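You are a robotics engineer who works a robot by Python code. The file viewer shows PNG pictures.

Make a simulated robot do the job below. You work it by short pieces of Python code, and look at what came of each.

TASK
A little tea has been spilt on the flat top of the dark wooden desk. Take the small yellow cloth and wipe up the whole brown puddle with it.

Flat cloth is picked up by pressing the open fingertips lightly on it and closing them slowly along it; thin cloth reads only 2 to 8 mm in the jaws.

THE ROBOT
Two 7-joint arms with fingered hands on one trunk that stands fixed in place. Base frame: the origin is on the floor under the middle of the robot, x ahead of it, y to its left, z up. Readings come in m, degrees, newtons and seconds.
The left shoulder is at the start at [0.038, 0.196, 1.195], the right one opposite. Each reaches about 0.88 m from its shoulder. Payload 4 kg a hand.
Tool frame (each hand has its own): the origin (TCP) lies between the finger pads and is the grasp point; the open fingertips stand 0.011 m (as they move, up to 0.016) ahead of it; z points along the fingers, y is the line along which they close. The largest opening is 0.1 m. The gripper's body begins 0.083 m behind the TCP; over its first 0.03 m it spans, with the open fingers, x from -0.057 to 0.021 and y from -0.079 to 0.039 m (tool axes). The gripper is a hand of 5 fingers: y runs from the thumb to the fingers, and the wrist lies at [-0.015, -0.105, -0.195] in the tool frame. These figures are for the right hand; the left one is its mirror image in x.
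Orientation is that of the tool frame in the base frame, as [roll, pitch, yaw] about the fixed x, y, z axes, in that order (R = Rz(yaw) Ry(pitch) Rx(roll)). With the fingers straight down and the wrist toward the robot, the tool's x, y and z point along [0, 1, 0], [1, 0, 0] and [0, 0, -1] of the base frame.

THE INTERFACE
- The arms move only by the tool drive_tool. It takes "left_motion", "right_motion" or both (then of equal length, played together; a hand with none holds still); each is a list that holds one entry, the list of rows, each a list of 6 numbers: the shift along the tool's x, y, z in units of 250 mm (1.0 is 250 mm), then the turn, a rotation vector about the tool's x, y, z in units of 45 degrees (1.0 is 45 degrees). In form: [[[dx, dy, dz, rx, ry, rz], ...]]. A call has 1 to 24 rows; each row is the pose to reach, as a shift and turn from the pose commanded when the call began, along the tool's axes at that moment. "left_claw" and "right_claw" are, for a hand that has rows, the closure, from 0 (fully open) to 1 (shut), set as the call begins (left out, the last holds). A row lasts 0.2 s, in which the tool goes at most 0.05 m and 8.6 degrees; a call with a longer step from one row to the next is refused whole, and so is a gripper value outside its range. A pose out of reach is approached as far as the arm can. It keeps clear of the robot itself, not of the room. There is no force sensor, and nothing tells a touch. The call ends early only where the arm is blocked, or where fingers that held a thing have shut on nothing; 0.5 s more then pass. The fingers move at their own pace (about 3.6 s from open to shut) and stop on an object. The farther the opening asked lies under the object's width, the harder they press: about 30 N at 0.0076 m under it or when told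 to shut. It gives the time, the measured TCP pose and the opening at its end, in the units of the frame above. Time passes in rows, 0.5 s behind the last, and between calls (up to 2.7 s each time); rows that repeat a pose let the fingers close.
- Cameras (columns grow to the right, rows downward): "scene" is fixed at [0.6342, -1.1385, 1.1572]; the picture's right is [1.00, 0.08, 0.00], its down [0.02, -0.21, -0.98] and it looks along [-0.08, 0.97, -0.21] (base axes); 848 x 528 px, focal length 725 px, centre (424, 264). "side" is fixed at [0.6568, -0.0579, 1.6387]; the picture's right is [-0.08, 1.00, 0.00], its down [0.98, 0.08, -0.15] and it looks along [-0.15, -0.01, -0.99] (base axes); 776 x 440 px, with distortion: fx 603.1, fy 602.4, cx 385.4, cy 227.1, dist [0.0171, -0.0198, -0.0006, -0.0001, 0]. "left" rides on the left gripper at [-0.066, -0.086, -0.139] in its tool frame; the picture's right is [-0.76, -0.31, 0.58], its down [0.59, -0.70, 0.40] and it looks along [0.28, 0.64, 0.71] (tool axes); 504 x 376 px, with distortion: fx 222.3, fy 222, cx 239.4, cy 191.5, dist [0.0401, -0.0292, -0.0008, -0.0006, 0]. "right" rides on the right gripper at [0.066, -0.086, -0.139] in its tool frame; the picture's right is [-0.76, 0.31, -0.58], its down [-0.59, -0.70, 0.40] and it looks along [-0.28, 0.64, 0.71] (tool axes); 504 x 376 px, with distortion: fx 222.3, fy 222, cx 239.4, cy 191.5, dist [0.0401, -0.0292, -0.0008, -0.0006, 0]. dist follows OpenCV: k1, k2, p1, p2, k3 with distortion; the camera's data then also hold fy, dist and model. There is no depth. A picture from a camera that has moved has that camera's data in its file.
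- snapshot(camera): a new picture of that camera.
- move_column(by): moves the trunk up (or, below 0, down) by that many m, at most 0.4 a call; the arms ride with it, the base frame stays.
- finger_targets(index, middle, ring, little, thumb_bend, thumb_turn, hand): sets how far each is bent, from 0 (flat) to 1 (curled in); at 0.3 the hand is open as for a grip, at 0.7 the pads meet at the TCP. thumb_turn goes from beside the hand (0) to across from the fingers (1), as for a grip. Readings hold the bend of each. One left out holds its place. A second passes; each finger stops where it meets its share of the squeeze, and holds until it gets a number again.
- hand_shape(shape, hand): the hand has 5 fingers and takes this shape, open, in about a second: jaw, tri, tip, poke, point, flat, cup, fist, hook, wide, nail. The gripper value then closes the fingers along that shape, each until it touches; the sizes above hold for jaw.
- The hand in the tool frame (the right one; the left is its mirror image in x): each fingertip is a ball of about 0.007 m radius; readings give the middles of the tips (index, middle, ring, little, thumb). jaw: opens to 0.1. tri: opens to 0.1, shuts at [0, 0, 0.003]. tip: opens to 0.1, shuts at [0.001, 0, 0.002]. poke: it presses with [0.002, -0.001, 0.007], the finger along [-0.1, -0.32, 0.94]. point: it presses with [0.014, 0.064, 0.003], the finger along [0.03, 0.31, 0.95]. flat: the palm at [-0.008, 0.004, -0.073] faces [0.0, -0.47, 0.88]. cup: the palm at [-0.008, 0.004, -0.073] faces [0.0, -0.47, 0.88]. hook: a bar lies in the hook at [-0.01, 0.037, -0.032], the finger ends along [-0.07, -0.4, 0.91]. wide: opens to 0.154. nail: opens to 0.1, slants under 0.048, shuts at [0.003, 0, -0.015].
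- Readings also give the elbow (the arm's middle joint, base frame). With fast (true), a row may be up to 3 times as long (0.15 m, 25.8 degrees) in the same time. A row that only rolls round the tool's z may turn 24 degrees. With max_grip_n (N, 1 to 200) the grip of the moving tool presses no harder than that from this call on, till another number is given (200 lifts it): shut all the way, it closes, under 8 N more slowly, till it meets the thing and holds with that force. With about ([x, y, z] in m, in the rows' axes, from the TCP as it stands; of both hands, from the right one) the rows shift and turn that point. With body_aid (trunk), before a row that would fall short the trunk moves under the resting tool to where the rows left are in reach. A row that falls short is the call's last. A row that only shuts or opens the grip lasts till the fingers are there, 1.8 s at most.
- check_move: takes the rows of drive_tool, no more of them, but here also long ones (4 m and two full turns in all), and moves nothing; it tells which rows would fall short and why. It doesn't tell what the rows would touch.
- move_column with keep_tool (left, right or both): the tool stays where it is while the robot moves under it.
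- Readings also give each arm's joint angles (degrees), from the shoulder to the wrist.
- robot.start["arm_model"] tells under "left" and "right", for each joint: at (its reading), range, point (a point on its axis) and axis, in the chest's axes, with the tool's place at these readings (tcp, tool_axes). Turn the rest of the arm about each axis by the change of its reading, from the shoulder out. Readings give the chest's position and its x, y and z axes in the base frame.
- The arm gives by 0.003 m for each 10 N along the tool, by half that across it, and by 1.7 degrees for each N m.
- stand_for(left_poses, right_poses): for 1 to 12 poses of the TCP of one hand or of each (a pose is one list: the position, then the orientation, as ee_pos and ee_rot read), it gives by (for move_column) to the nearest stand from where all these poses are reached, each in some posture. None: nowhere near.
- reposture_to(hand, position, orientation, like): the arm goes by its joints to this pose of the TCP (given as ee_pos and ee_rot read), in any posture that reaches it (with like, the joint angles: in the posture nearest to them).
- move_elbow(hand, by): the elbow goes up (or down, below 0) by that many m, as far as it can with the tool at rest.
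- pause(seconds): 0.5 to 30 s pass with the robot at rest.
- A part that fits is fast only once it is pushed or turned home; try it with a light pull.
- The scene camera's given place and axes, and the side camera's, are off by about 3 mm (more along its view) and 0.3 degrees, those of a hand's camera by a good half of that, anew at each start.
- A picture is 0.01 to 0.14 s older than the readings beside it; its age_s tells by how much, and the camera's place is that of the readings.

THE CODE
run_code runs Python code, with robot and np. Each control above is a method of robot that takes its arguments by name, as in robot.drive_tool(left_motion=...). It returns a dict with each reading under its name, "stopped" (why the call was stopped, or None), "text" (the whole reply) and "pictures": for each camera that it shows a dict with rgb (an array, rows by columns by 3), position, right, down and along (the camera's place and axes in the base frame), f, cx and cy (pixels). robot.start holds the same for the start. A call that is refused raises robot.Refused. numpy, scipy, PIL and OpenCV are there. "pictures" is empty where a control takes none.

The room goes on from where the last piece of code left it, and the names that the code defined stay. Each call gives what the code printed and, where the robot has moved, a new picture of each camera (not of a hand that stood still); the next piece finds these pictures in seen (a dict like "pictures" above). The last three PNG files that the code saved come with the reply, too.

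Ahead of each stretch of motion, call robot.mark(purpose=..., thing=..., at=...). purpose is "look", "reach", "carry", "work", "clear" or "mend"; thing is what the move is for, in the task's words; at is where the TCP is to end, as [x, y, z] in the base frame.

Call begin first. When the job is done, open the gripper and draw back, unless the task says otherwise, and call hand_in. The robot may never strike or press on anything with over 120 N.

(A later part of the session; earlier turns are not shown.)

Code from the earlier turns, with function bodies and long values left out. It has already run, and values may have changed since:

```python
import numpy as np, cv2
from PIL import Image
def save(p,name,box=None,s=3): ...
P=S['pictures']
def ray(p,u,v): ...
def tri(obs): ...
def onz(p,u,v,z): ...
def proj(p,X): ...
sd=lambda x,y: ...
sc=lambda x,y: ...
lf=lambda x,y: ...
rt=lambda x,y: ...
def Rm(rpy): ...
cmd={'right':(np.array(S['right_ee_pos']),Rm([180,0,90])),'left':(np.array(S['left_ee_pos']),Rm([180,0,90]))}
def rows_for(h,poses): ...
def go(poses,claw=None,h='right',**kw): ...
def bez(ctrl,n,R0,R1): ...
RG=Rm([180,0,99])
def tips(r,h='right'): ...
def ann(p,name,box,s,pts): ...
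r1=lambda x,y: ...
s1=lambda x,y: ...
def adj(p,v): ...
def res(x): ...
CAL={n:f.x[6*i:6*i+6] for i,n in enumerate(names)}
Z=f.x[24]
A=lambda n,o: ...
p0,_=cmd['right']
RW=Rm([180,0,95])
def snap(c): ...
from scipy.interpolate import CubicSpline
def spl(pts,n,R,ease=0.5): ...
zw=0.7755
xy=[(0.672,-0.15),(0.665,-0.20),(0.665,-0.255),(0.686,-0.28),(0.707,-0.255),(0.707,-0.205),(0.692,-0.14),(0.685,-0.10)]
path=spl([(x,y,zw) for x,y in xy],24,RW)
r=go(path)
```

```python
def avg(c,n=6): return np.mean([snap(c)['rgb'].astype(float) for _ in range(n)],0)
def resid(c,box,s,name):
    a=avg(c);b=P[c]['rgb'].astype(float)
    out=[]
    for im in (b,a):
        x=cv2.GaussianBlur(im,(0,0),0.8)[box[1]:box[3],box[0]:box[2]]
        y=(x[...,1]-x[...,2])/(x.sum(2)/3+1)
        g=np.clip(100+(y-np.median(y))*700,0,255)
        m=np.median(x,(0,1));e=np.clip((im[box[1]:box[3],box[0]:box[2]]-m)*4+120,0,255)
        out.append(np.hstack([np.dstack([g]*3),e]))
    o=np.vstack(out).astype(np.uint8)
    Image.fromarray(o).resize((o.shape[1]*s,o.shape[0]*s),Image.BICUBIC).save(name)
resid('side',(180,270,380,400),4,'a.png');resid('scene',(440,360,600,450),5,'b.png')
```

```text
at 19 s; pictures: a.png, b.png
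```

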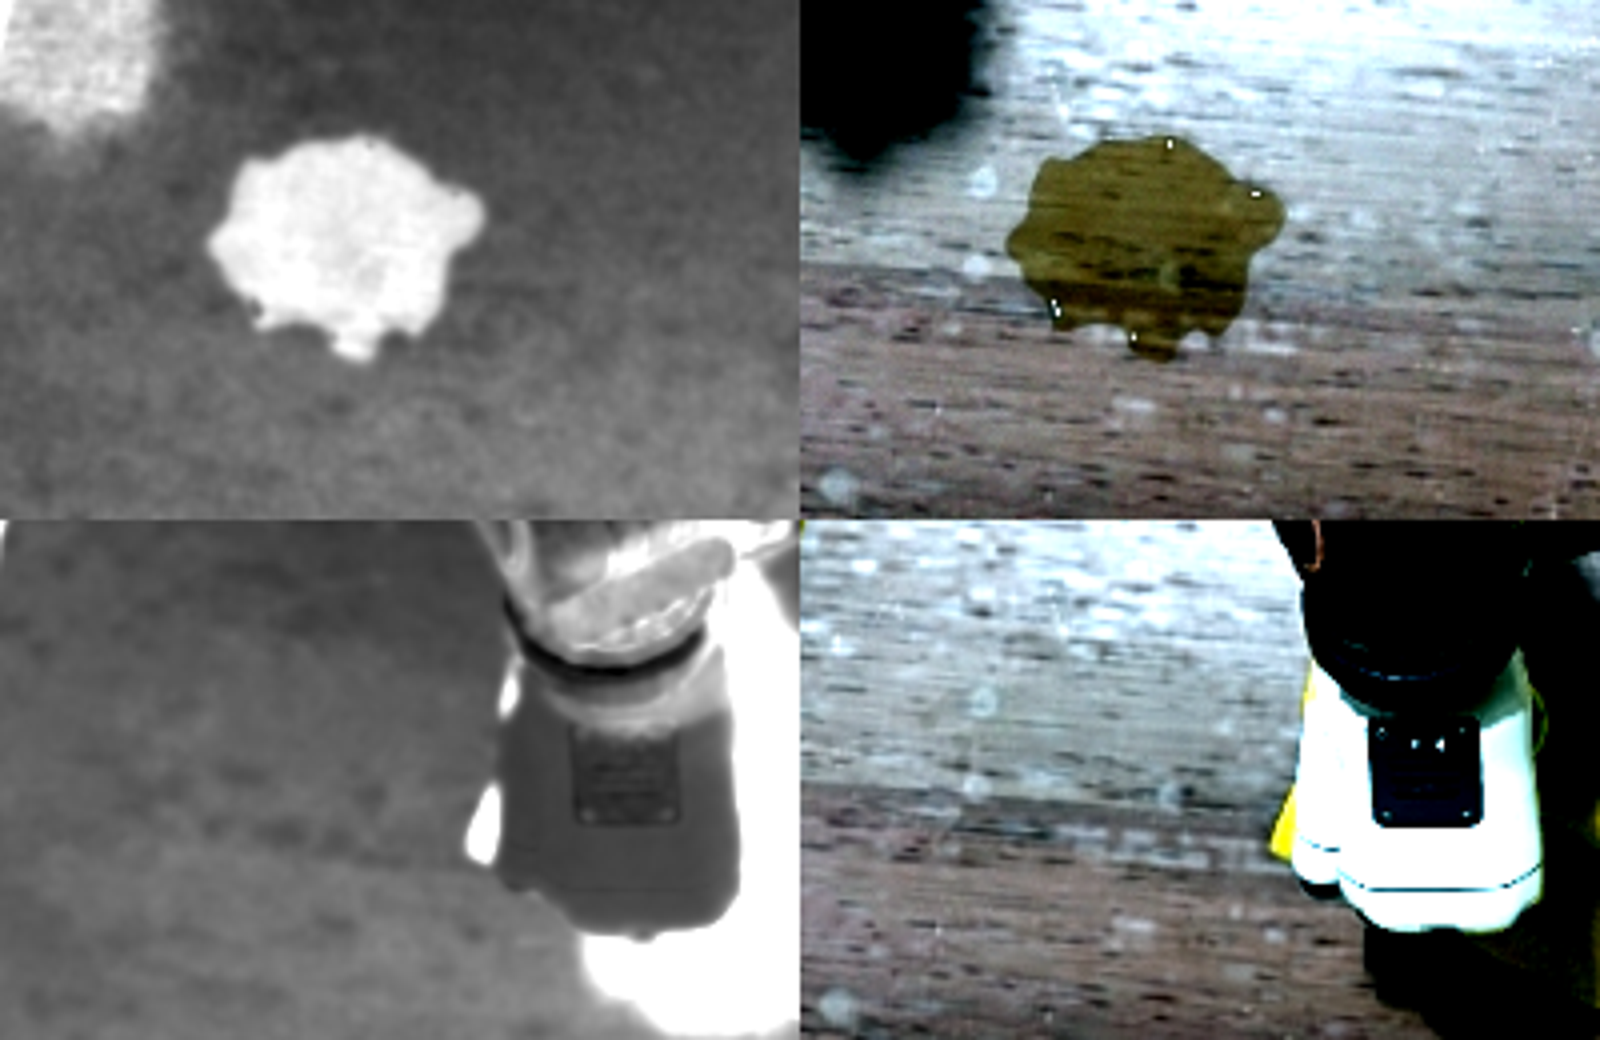

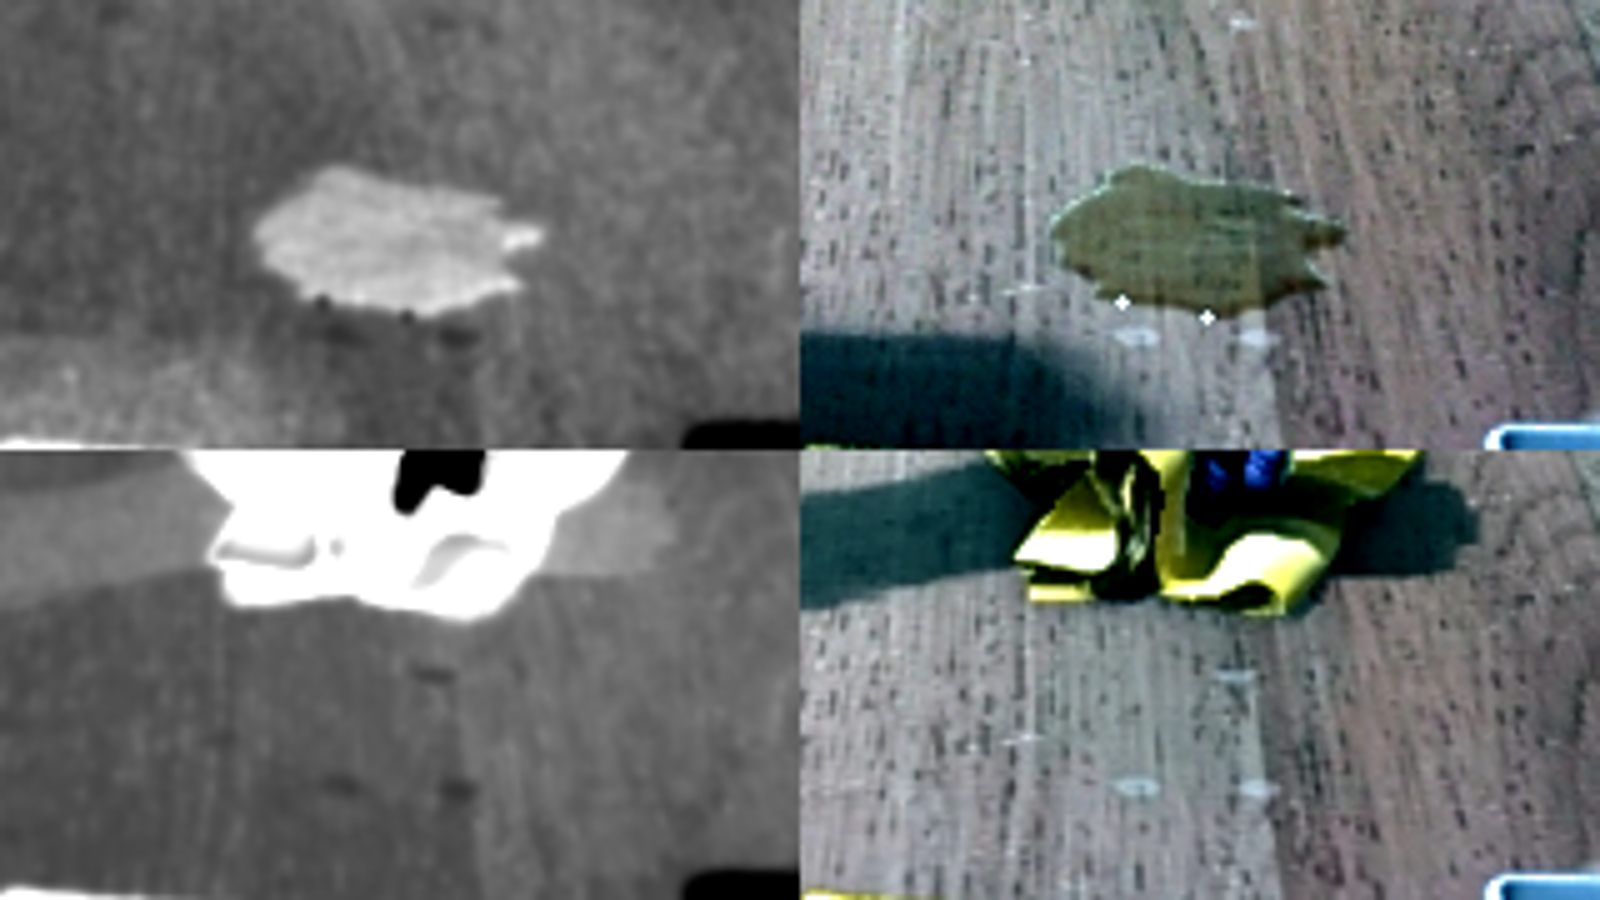

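```python
def diff(c,box,s,name):
    a=cv2.GaussianBlur(avg(c),(0,0),1.3);b=cv2.GaussianBlur(P[c]['rgb'].astype(float),(0,0),1.3)
    q=np.log((a+1)/(b+1))[box[1]:box[3],box[0]:box[2]];q-=np.median(q,(0,1))
    e=np.clip(128+q*900,0,255);y=np.clip(128+(q[...,0]-q[...,2])*1800,0,255)
    o=np.vstack([e,np.dstack([y]*3)]).astype(np.uint8)
    Image.fromarray(o).resize((o.shape[1]*s,o.shape[0]*s),Image.BICUBIC).save(name)
diff('side',(120,250,460,440),3,'a.png');diff('scene',(410,350,650,470),5,'b.png')
```

```text
at 19 s; pictures: a.png, b.png
```

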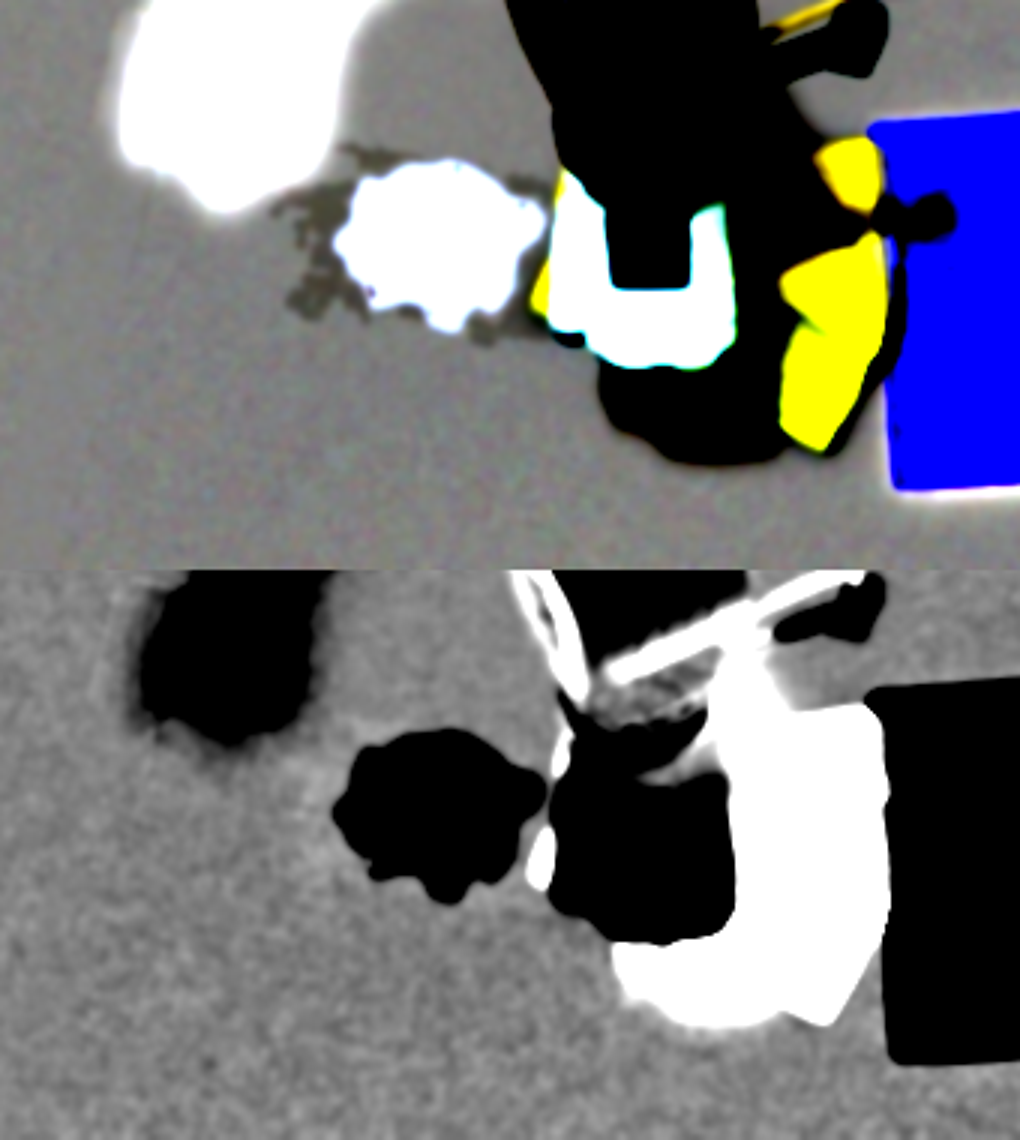

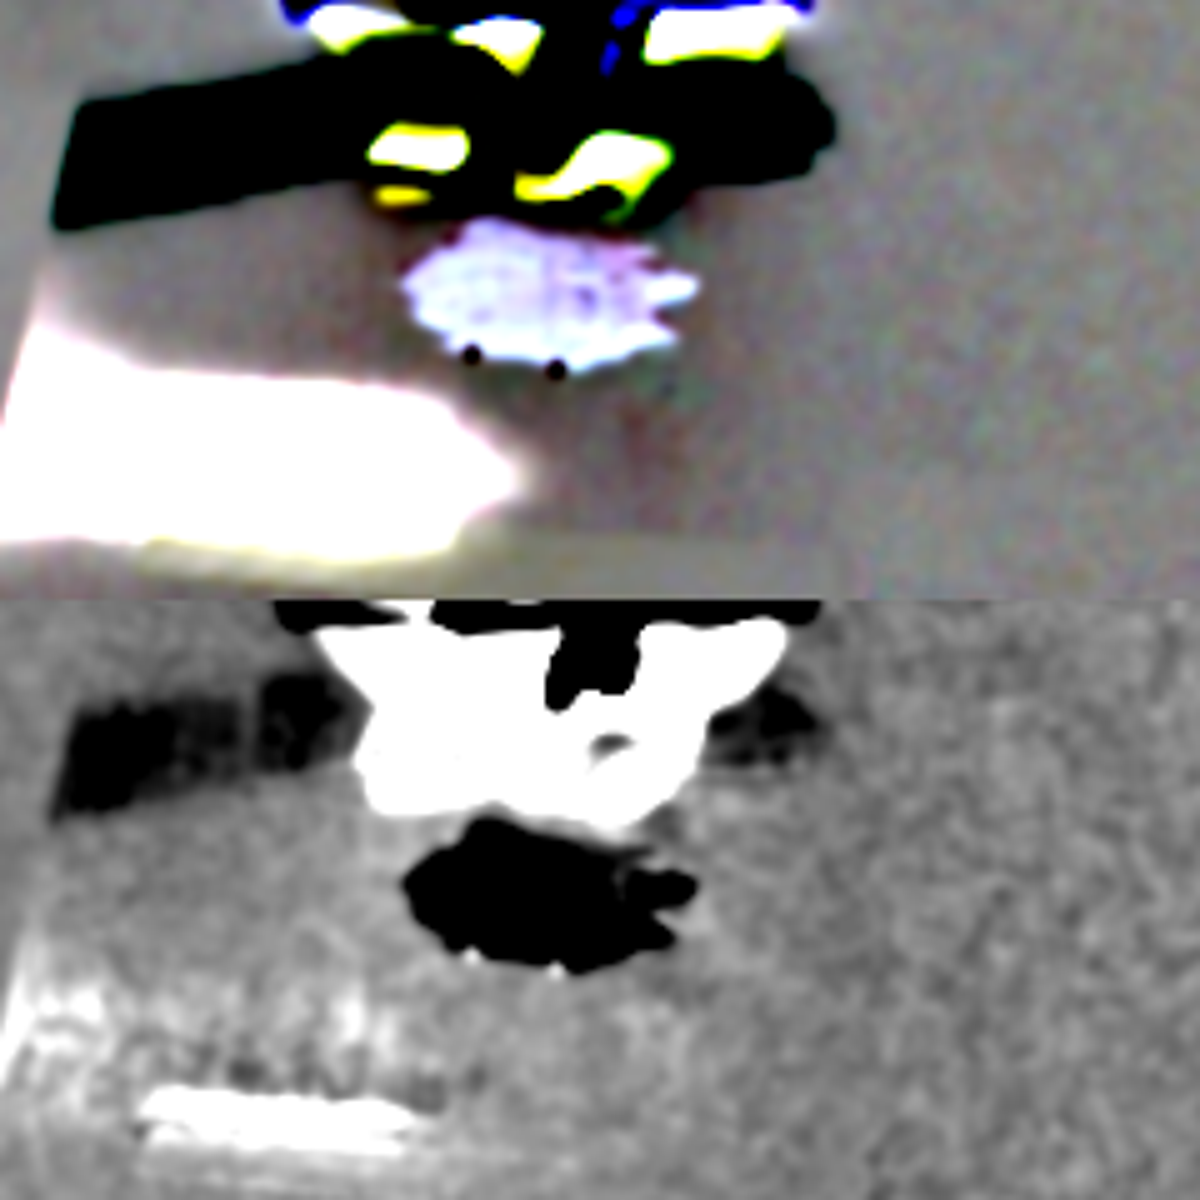

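```python
A1={c:avg(c,8) for c in ('side','scene')}
for uv in [(211,320),(217,352),(236,300),(281,363)]: print(onz(adj(P['side'],CAL['side']),*uv,Z).round(3))
xy=[(0.685,-0.10),(0.667,-0.16),(0.657,-0.22),(0.660,-0.272),(0.684,-0.292),(0.708,-0.272),(0.710,-0.215),(0.697,-0.15),(0.685,-0.09)]
path=spl([(x,y,zw) for x,y in xy],24,RW)
robot.mark(purpose='work',thing='brown puddle',at=[0.685,-0.09,zw])
r=go(path)
diff('side',(120,250,460,440),3,'a.png')
A2={c:avg(c,8) for c in ('side','scene')}
def d2(a,b,box,s,name,g=1500):
    a=cv2.GaussianBlur(a,(0,0),1.0);b=cv2.GaussianBlur(b,(0,0),1.0)
    q=np.log((a+1)/(b+1))[box[1]:box[3],box[0]:box[2]];q-=np.median(q,(0,1))
    o=np.clip(128+q*g,0,255).astype(np.uint8)
    Image.fromarray(o).resize((o.shape[1]*s,o.shape[0]*s),Image.BICUBIC).save(name)
d2(A2['side'],A1['side'],(120,250,460,440),4,'b.png')
```

```text
[ 0.674 -0.31   0.76 ]
[ 0.719 -0.296  0.76 ]
[ 0.643 -0.278  0.76 ]
[ 0.726 -0.203  0.76 ]
stopped None t 24.5 cmd [ 0.685  -0.09    0.7755] pos [0.6859, -0.0918, 0.7782] [179.9, 0.3, 95.2] w 0.0
  tips [[0.0062, 0.0041, 0.0006], [-0.0123, 0.002, 0.0051], [-0.0271, 0.0005, 0.0008], [-0.0429, 0.0147, -0.0118], [-0.0003, -0.0146, 0.0022]] [0.71, 0.71, 0.72, 0.67, 0.65, 1.0]
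at 25 s; pictures: scene, right, side, a.png, b.png
```

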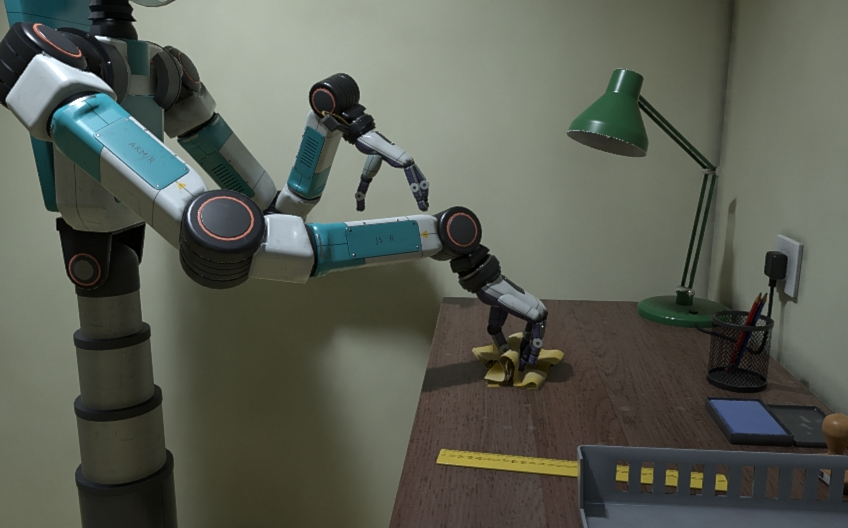

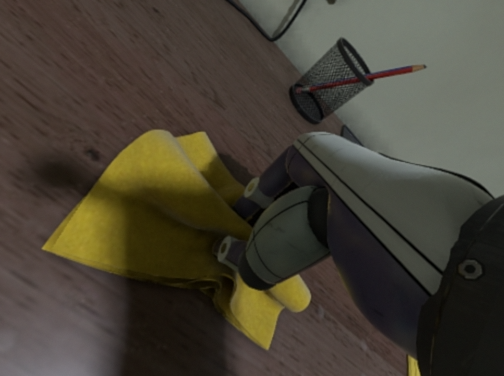

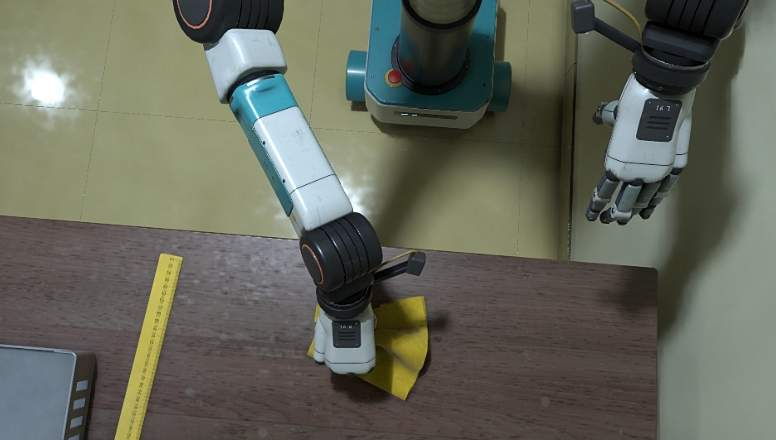

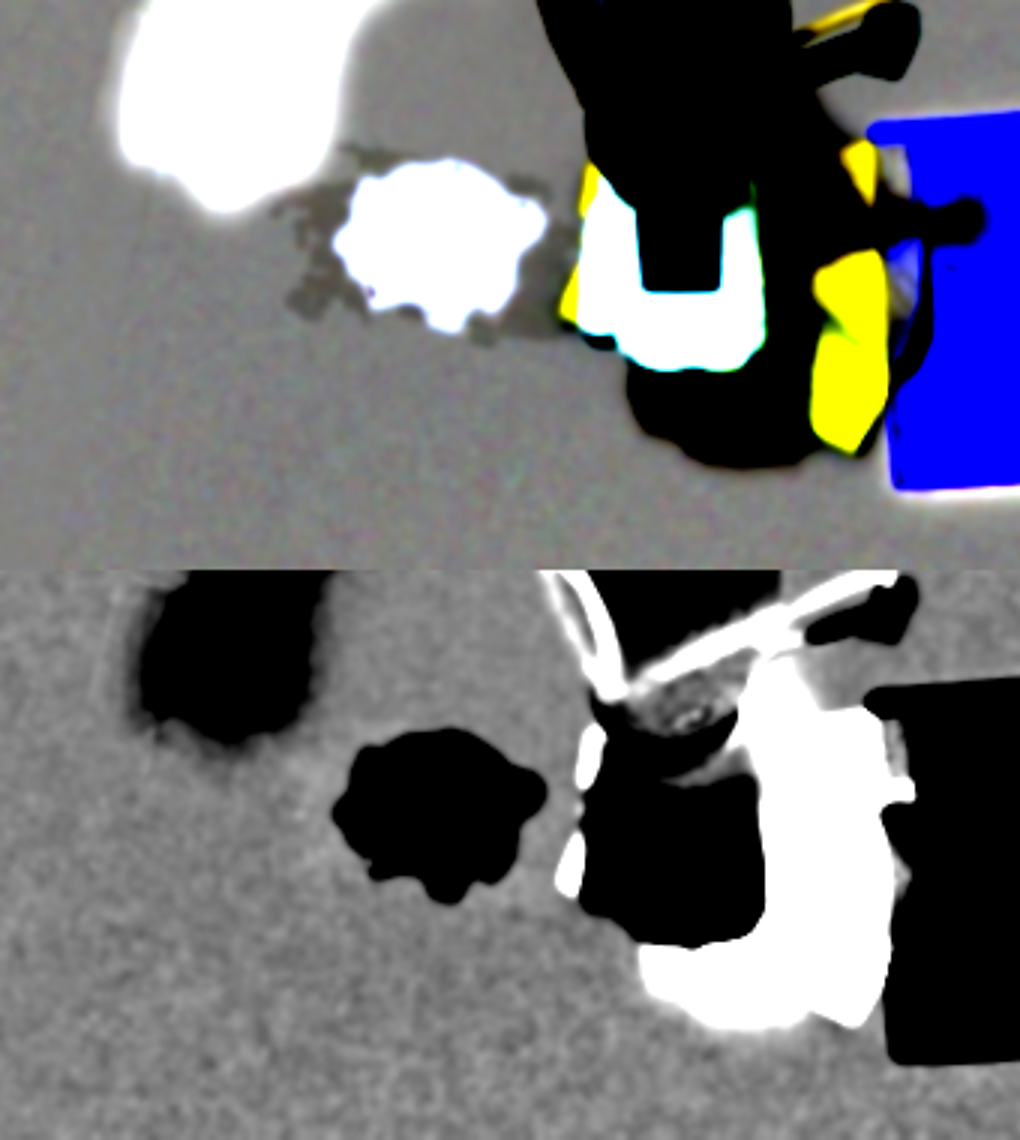

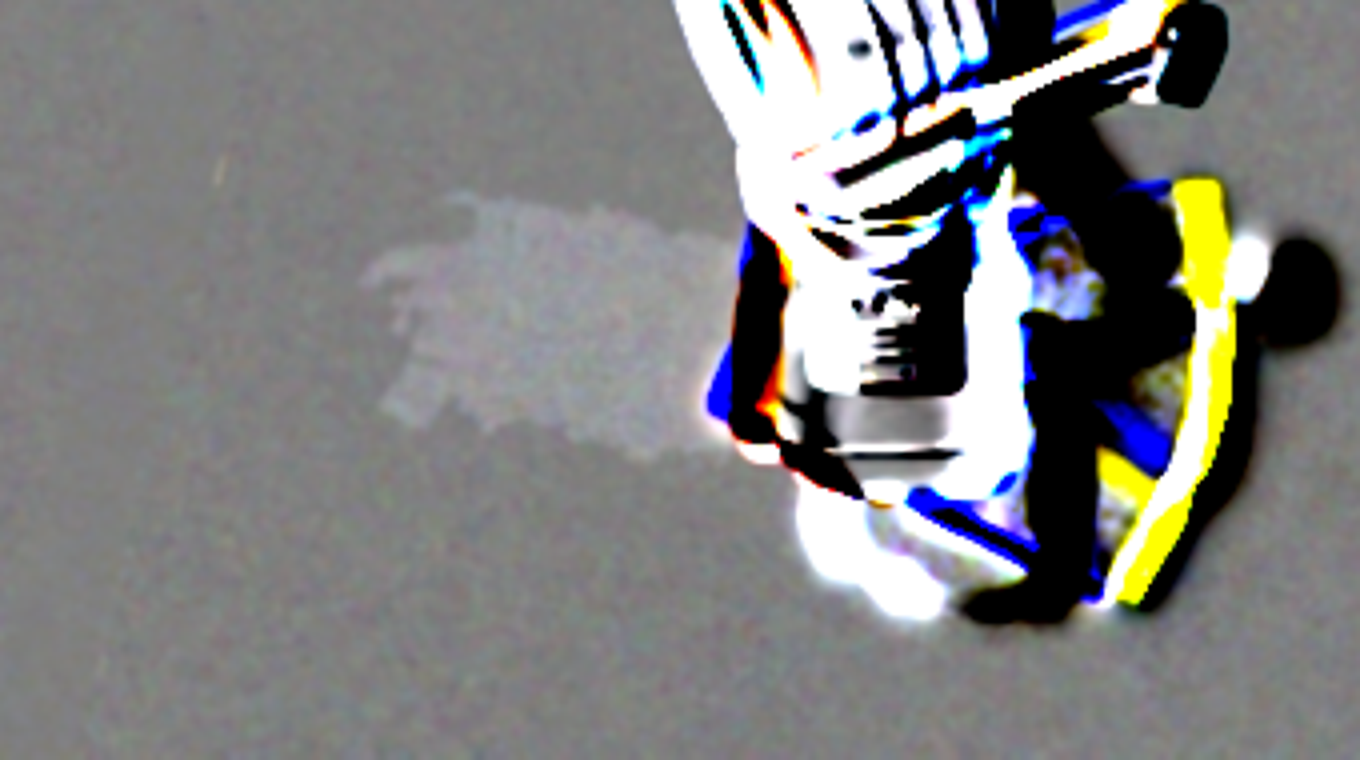

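```python
p0,_=cmd['right']
path=bez([p0,[0.685,-0.085,0.83],[0.68,0.03,0.83],[0.68,0.058,0.776]],12,RW,RG)
robot.mark(purpose='carry',thing='small yellow cloth',at=[0.68,0.058,0.776])
r=go(path)
diff('side',(120,250,460,440),3,'a.png')
save(snap('side'),'b.png',(140,240,560,440),3)
save(snap('scene'),'c.png',(420,290,620,480),5)
```

```text
stopped None t 27.2 cmd [0.68  0.058 0.776] pos [0.6812, 0.0584, 0.7773] [179.7, 0.3, 98.8] w 0.0
  tips [[0.0062, 0.0041, 0.0006], [-0.0123, 0.002, 0.0051], [-0.0271, 0.0005, 0.0008], [-0.0429, 0.0147, -0.0118], [-0.0003, -0.0146, 0.0022]] [0.71, 0.71, 0.72, 0.67, 0.65, 1.0]
at 27 s; pictures: scene, right, side, a.png, b.png, c.png
```

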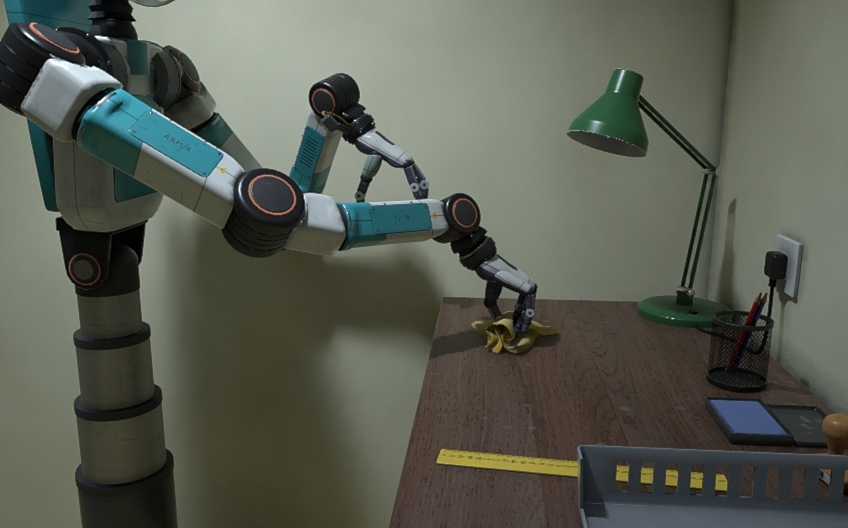

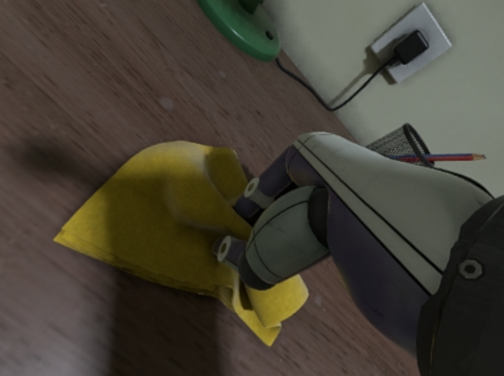

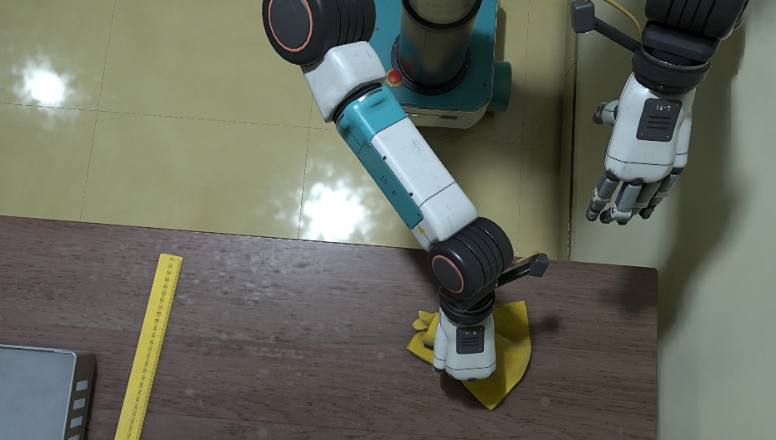

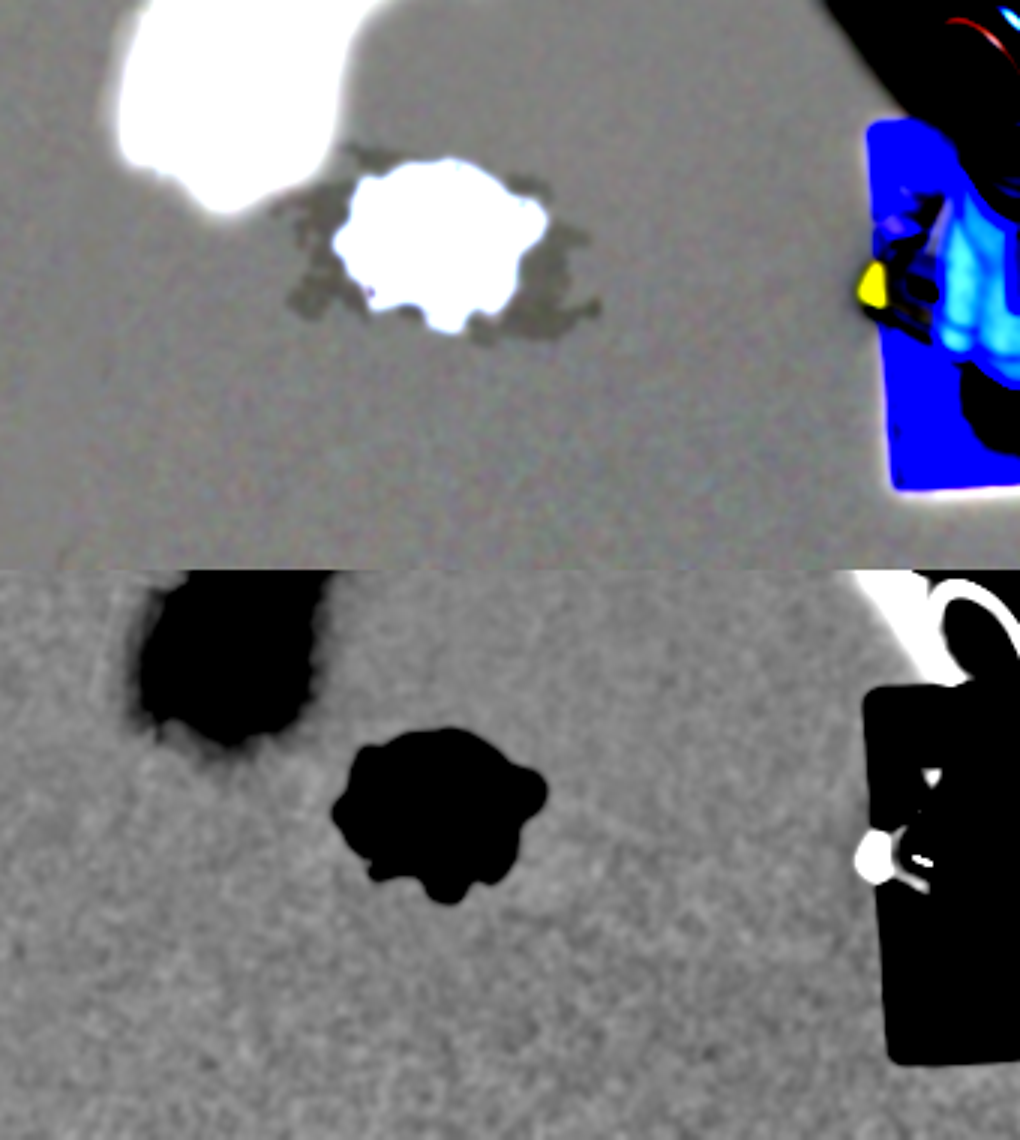

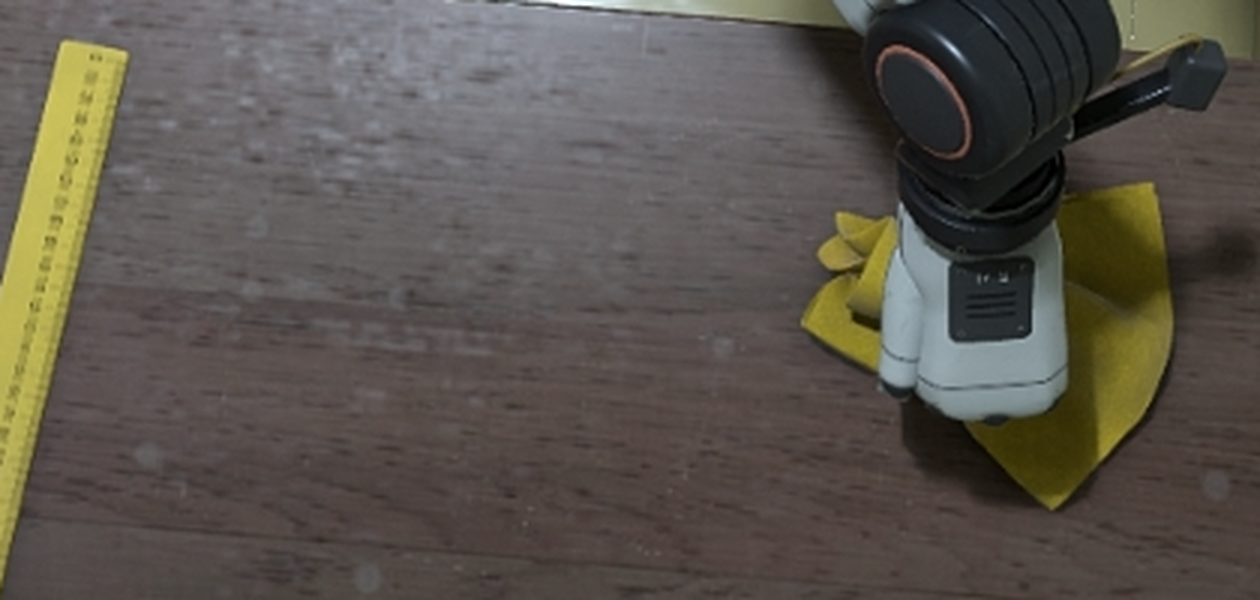

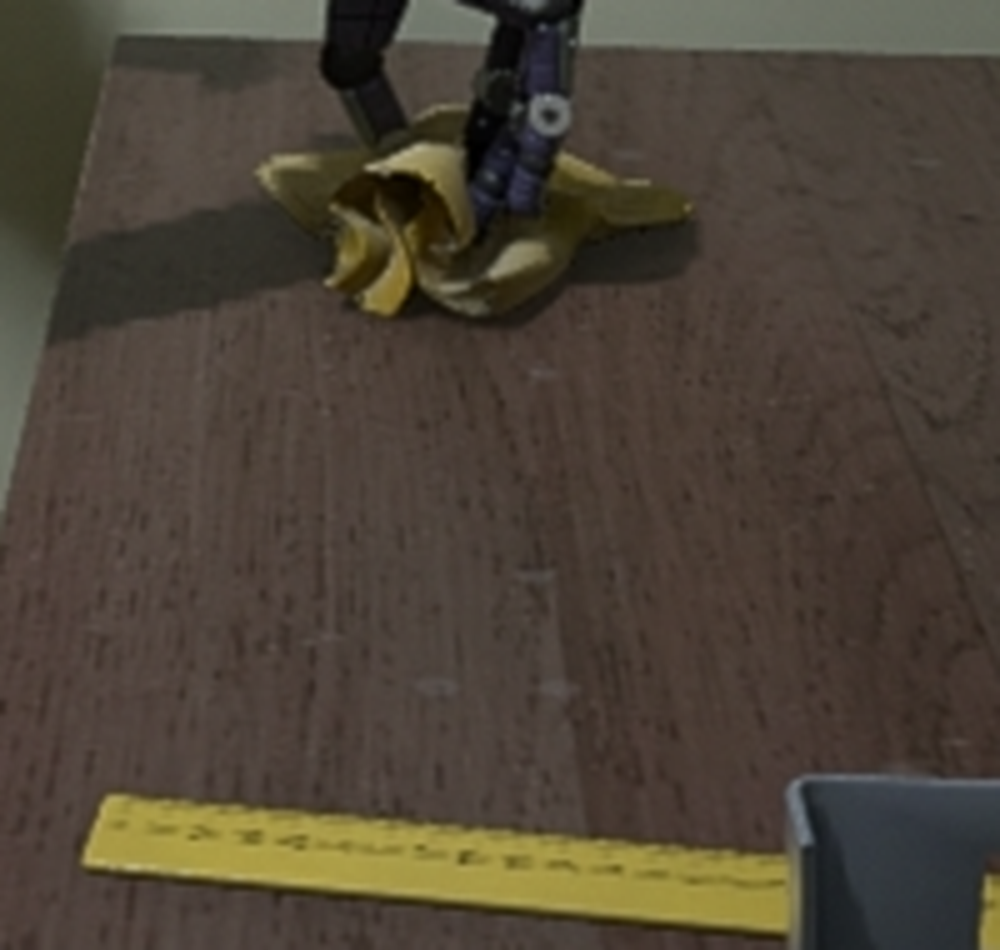

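```python
end=[0.60,-0.06,0.92]
robot.mark(purpose='clear',thing='small yellow cloth',at=end)
r=go([cmd['right']],claw=0.4)
p0,_=cmd['right']
r=go(bez([p0,[0.68,0.058,0.87],[0.66,0.02,0.91],end],12,RG,RW),claw=0.0)
save(snap('side'),'b.png',(140,240,580,440),3)
save(snap('scene'),'c.png',(420,290,620,480),5)
```

```text
stopped None t 28.9 cmd [0.68  0.058 0.776] pos [0.6804, 0.0582, 0.7764] [179.7, 0.2, 98.8] w 0.0311
  tips [[0.0063, 0.0178, 0.003], [-0.0117, 0.0213, 0.0024], [-0.0273, 0.023, 0.0007], [-0.0439, 0.0252, -0.0125], [0.0011, -0.0148, 0.0004]] [0.63, 0.59, 0.58, 0.58, 0.61, 1.0]
stopped None t 31.9 cmd [ 0.6  -0.06  0.92] pos [0.601, -0.0615, 0.9188] [179.9, 0.1, 94.7] w 0.0999
  tips [[0.0058, 0.0558, 0.0003], [-0.0119, 0.0574, 0.0049], [-0.0283, 0.0581, -0.0001], [-0.0435, 0.053, -0.021], [0.0003, -0.0582, 0.0031]] [0.3, 0.3, 0.29, 0.31, 0.28, 0.98]
at 32 s; pictures: scene, right, side, b.png, c.png
```

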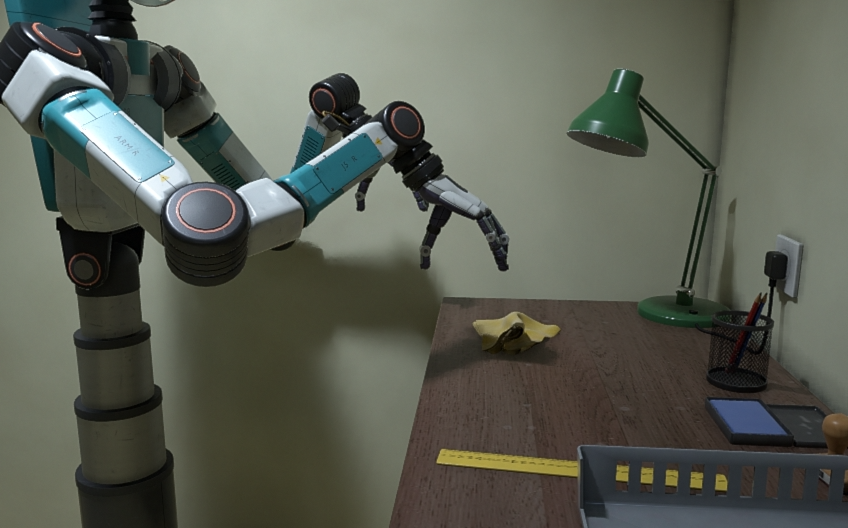

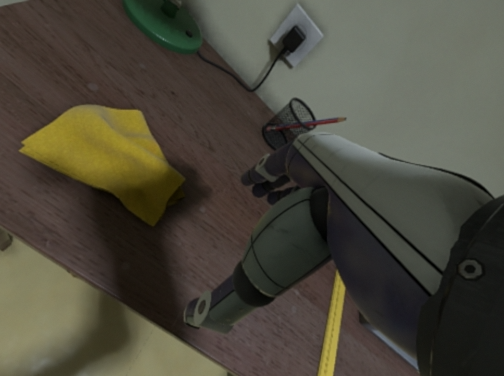

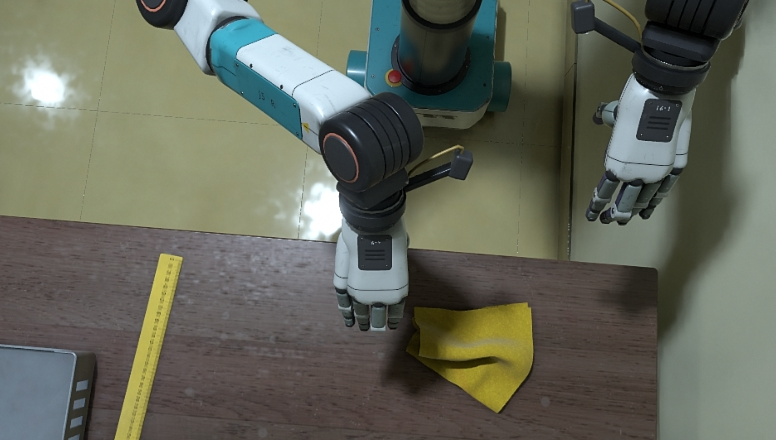

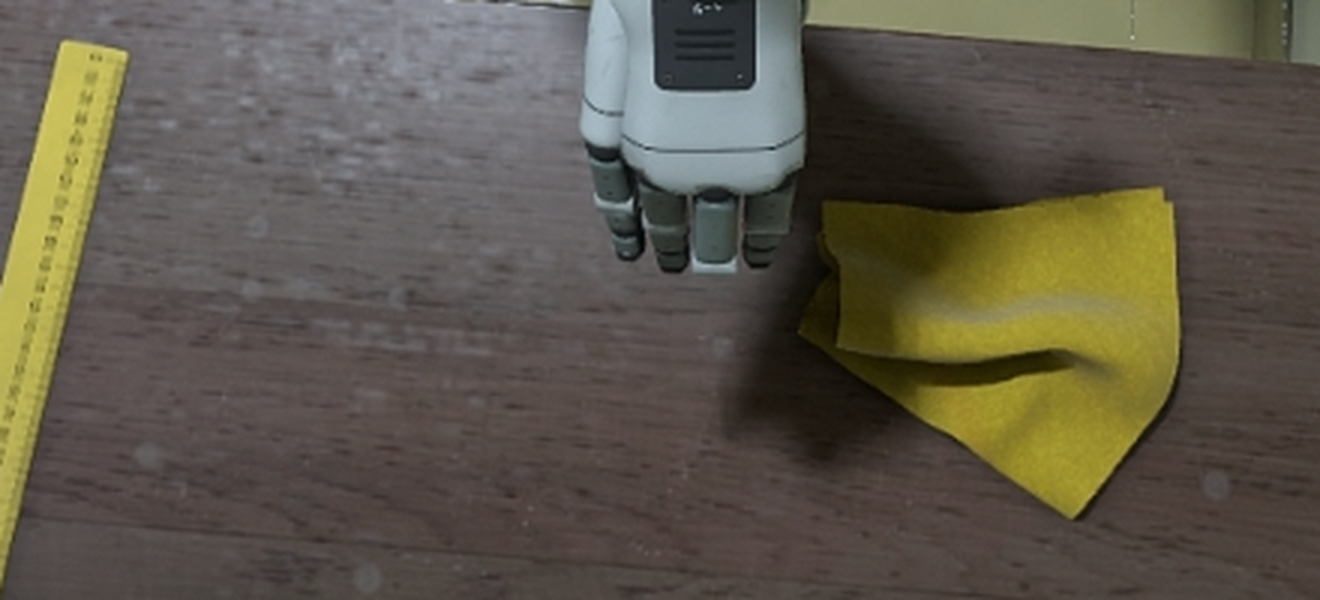

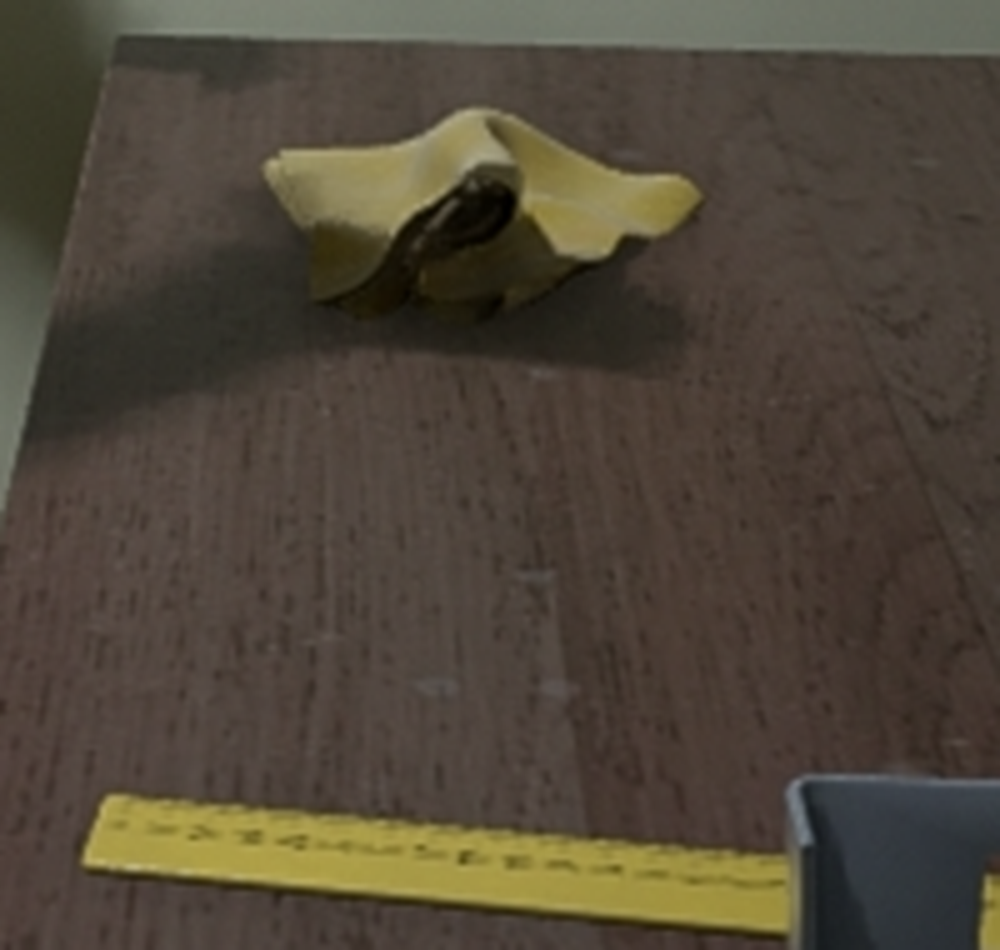

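Request:
hand_in()

```text
Handed in.
```

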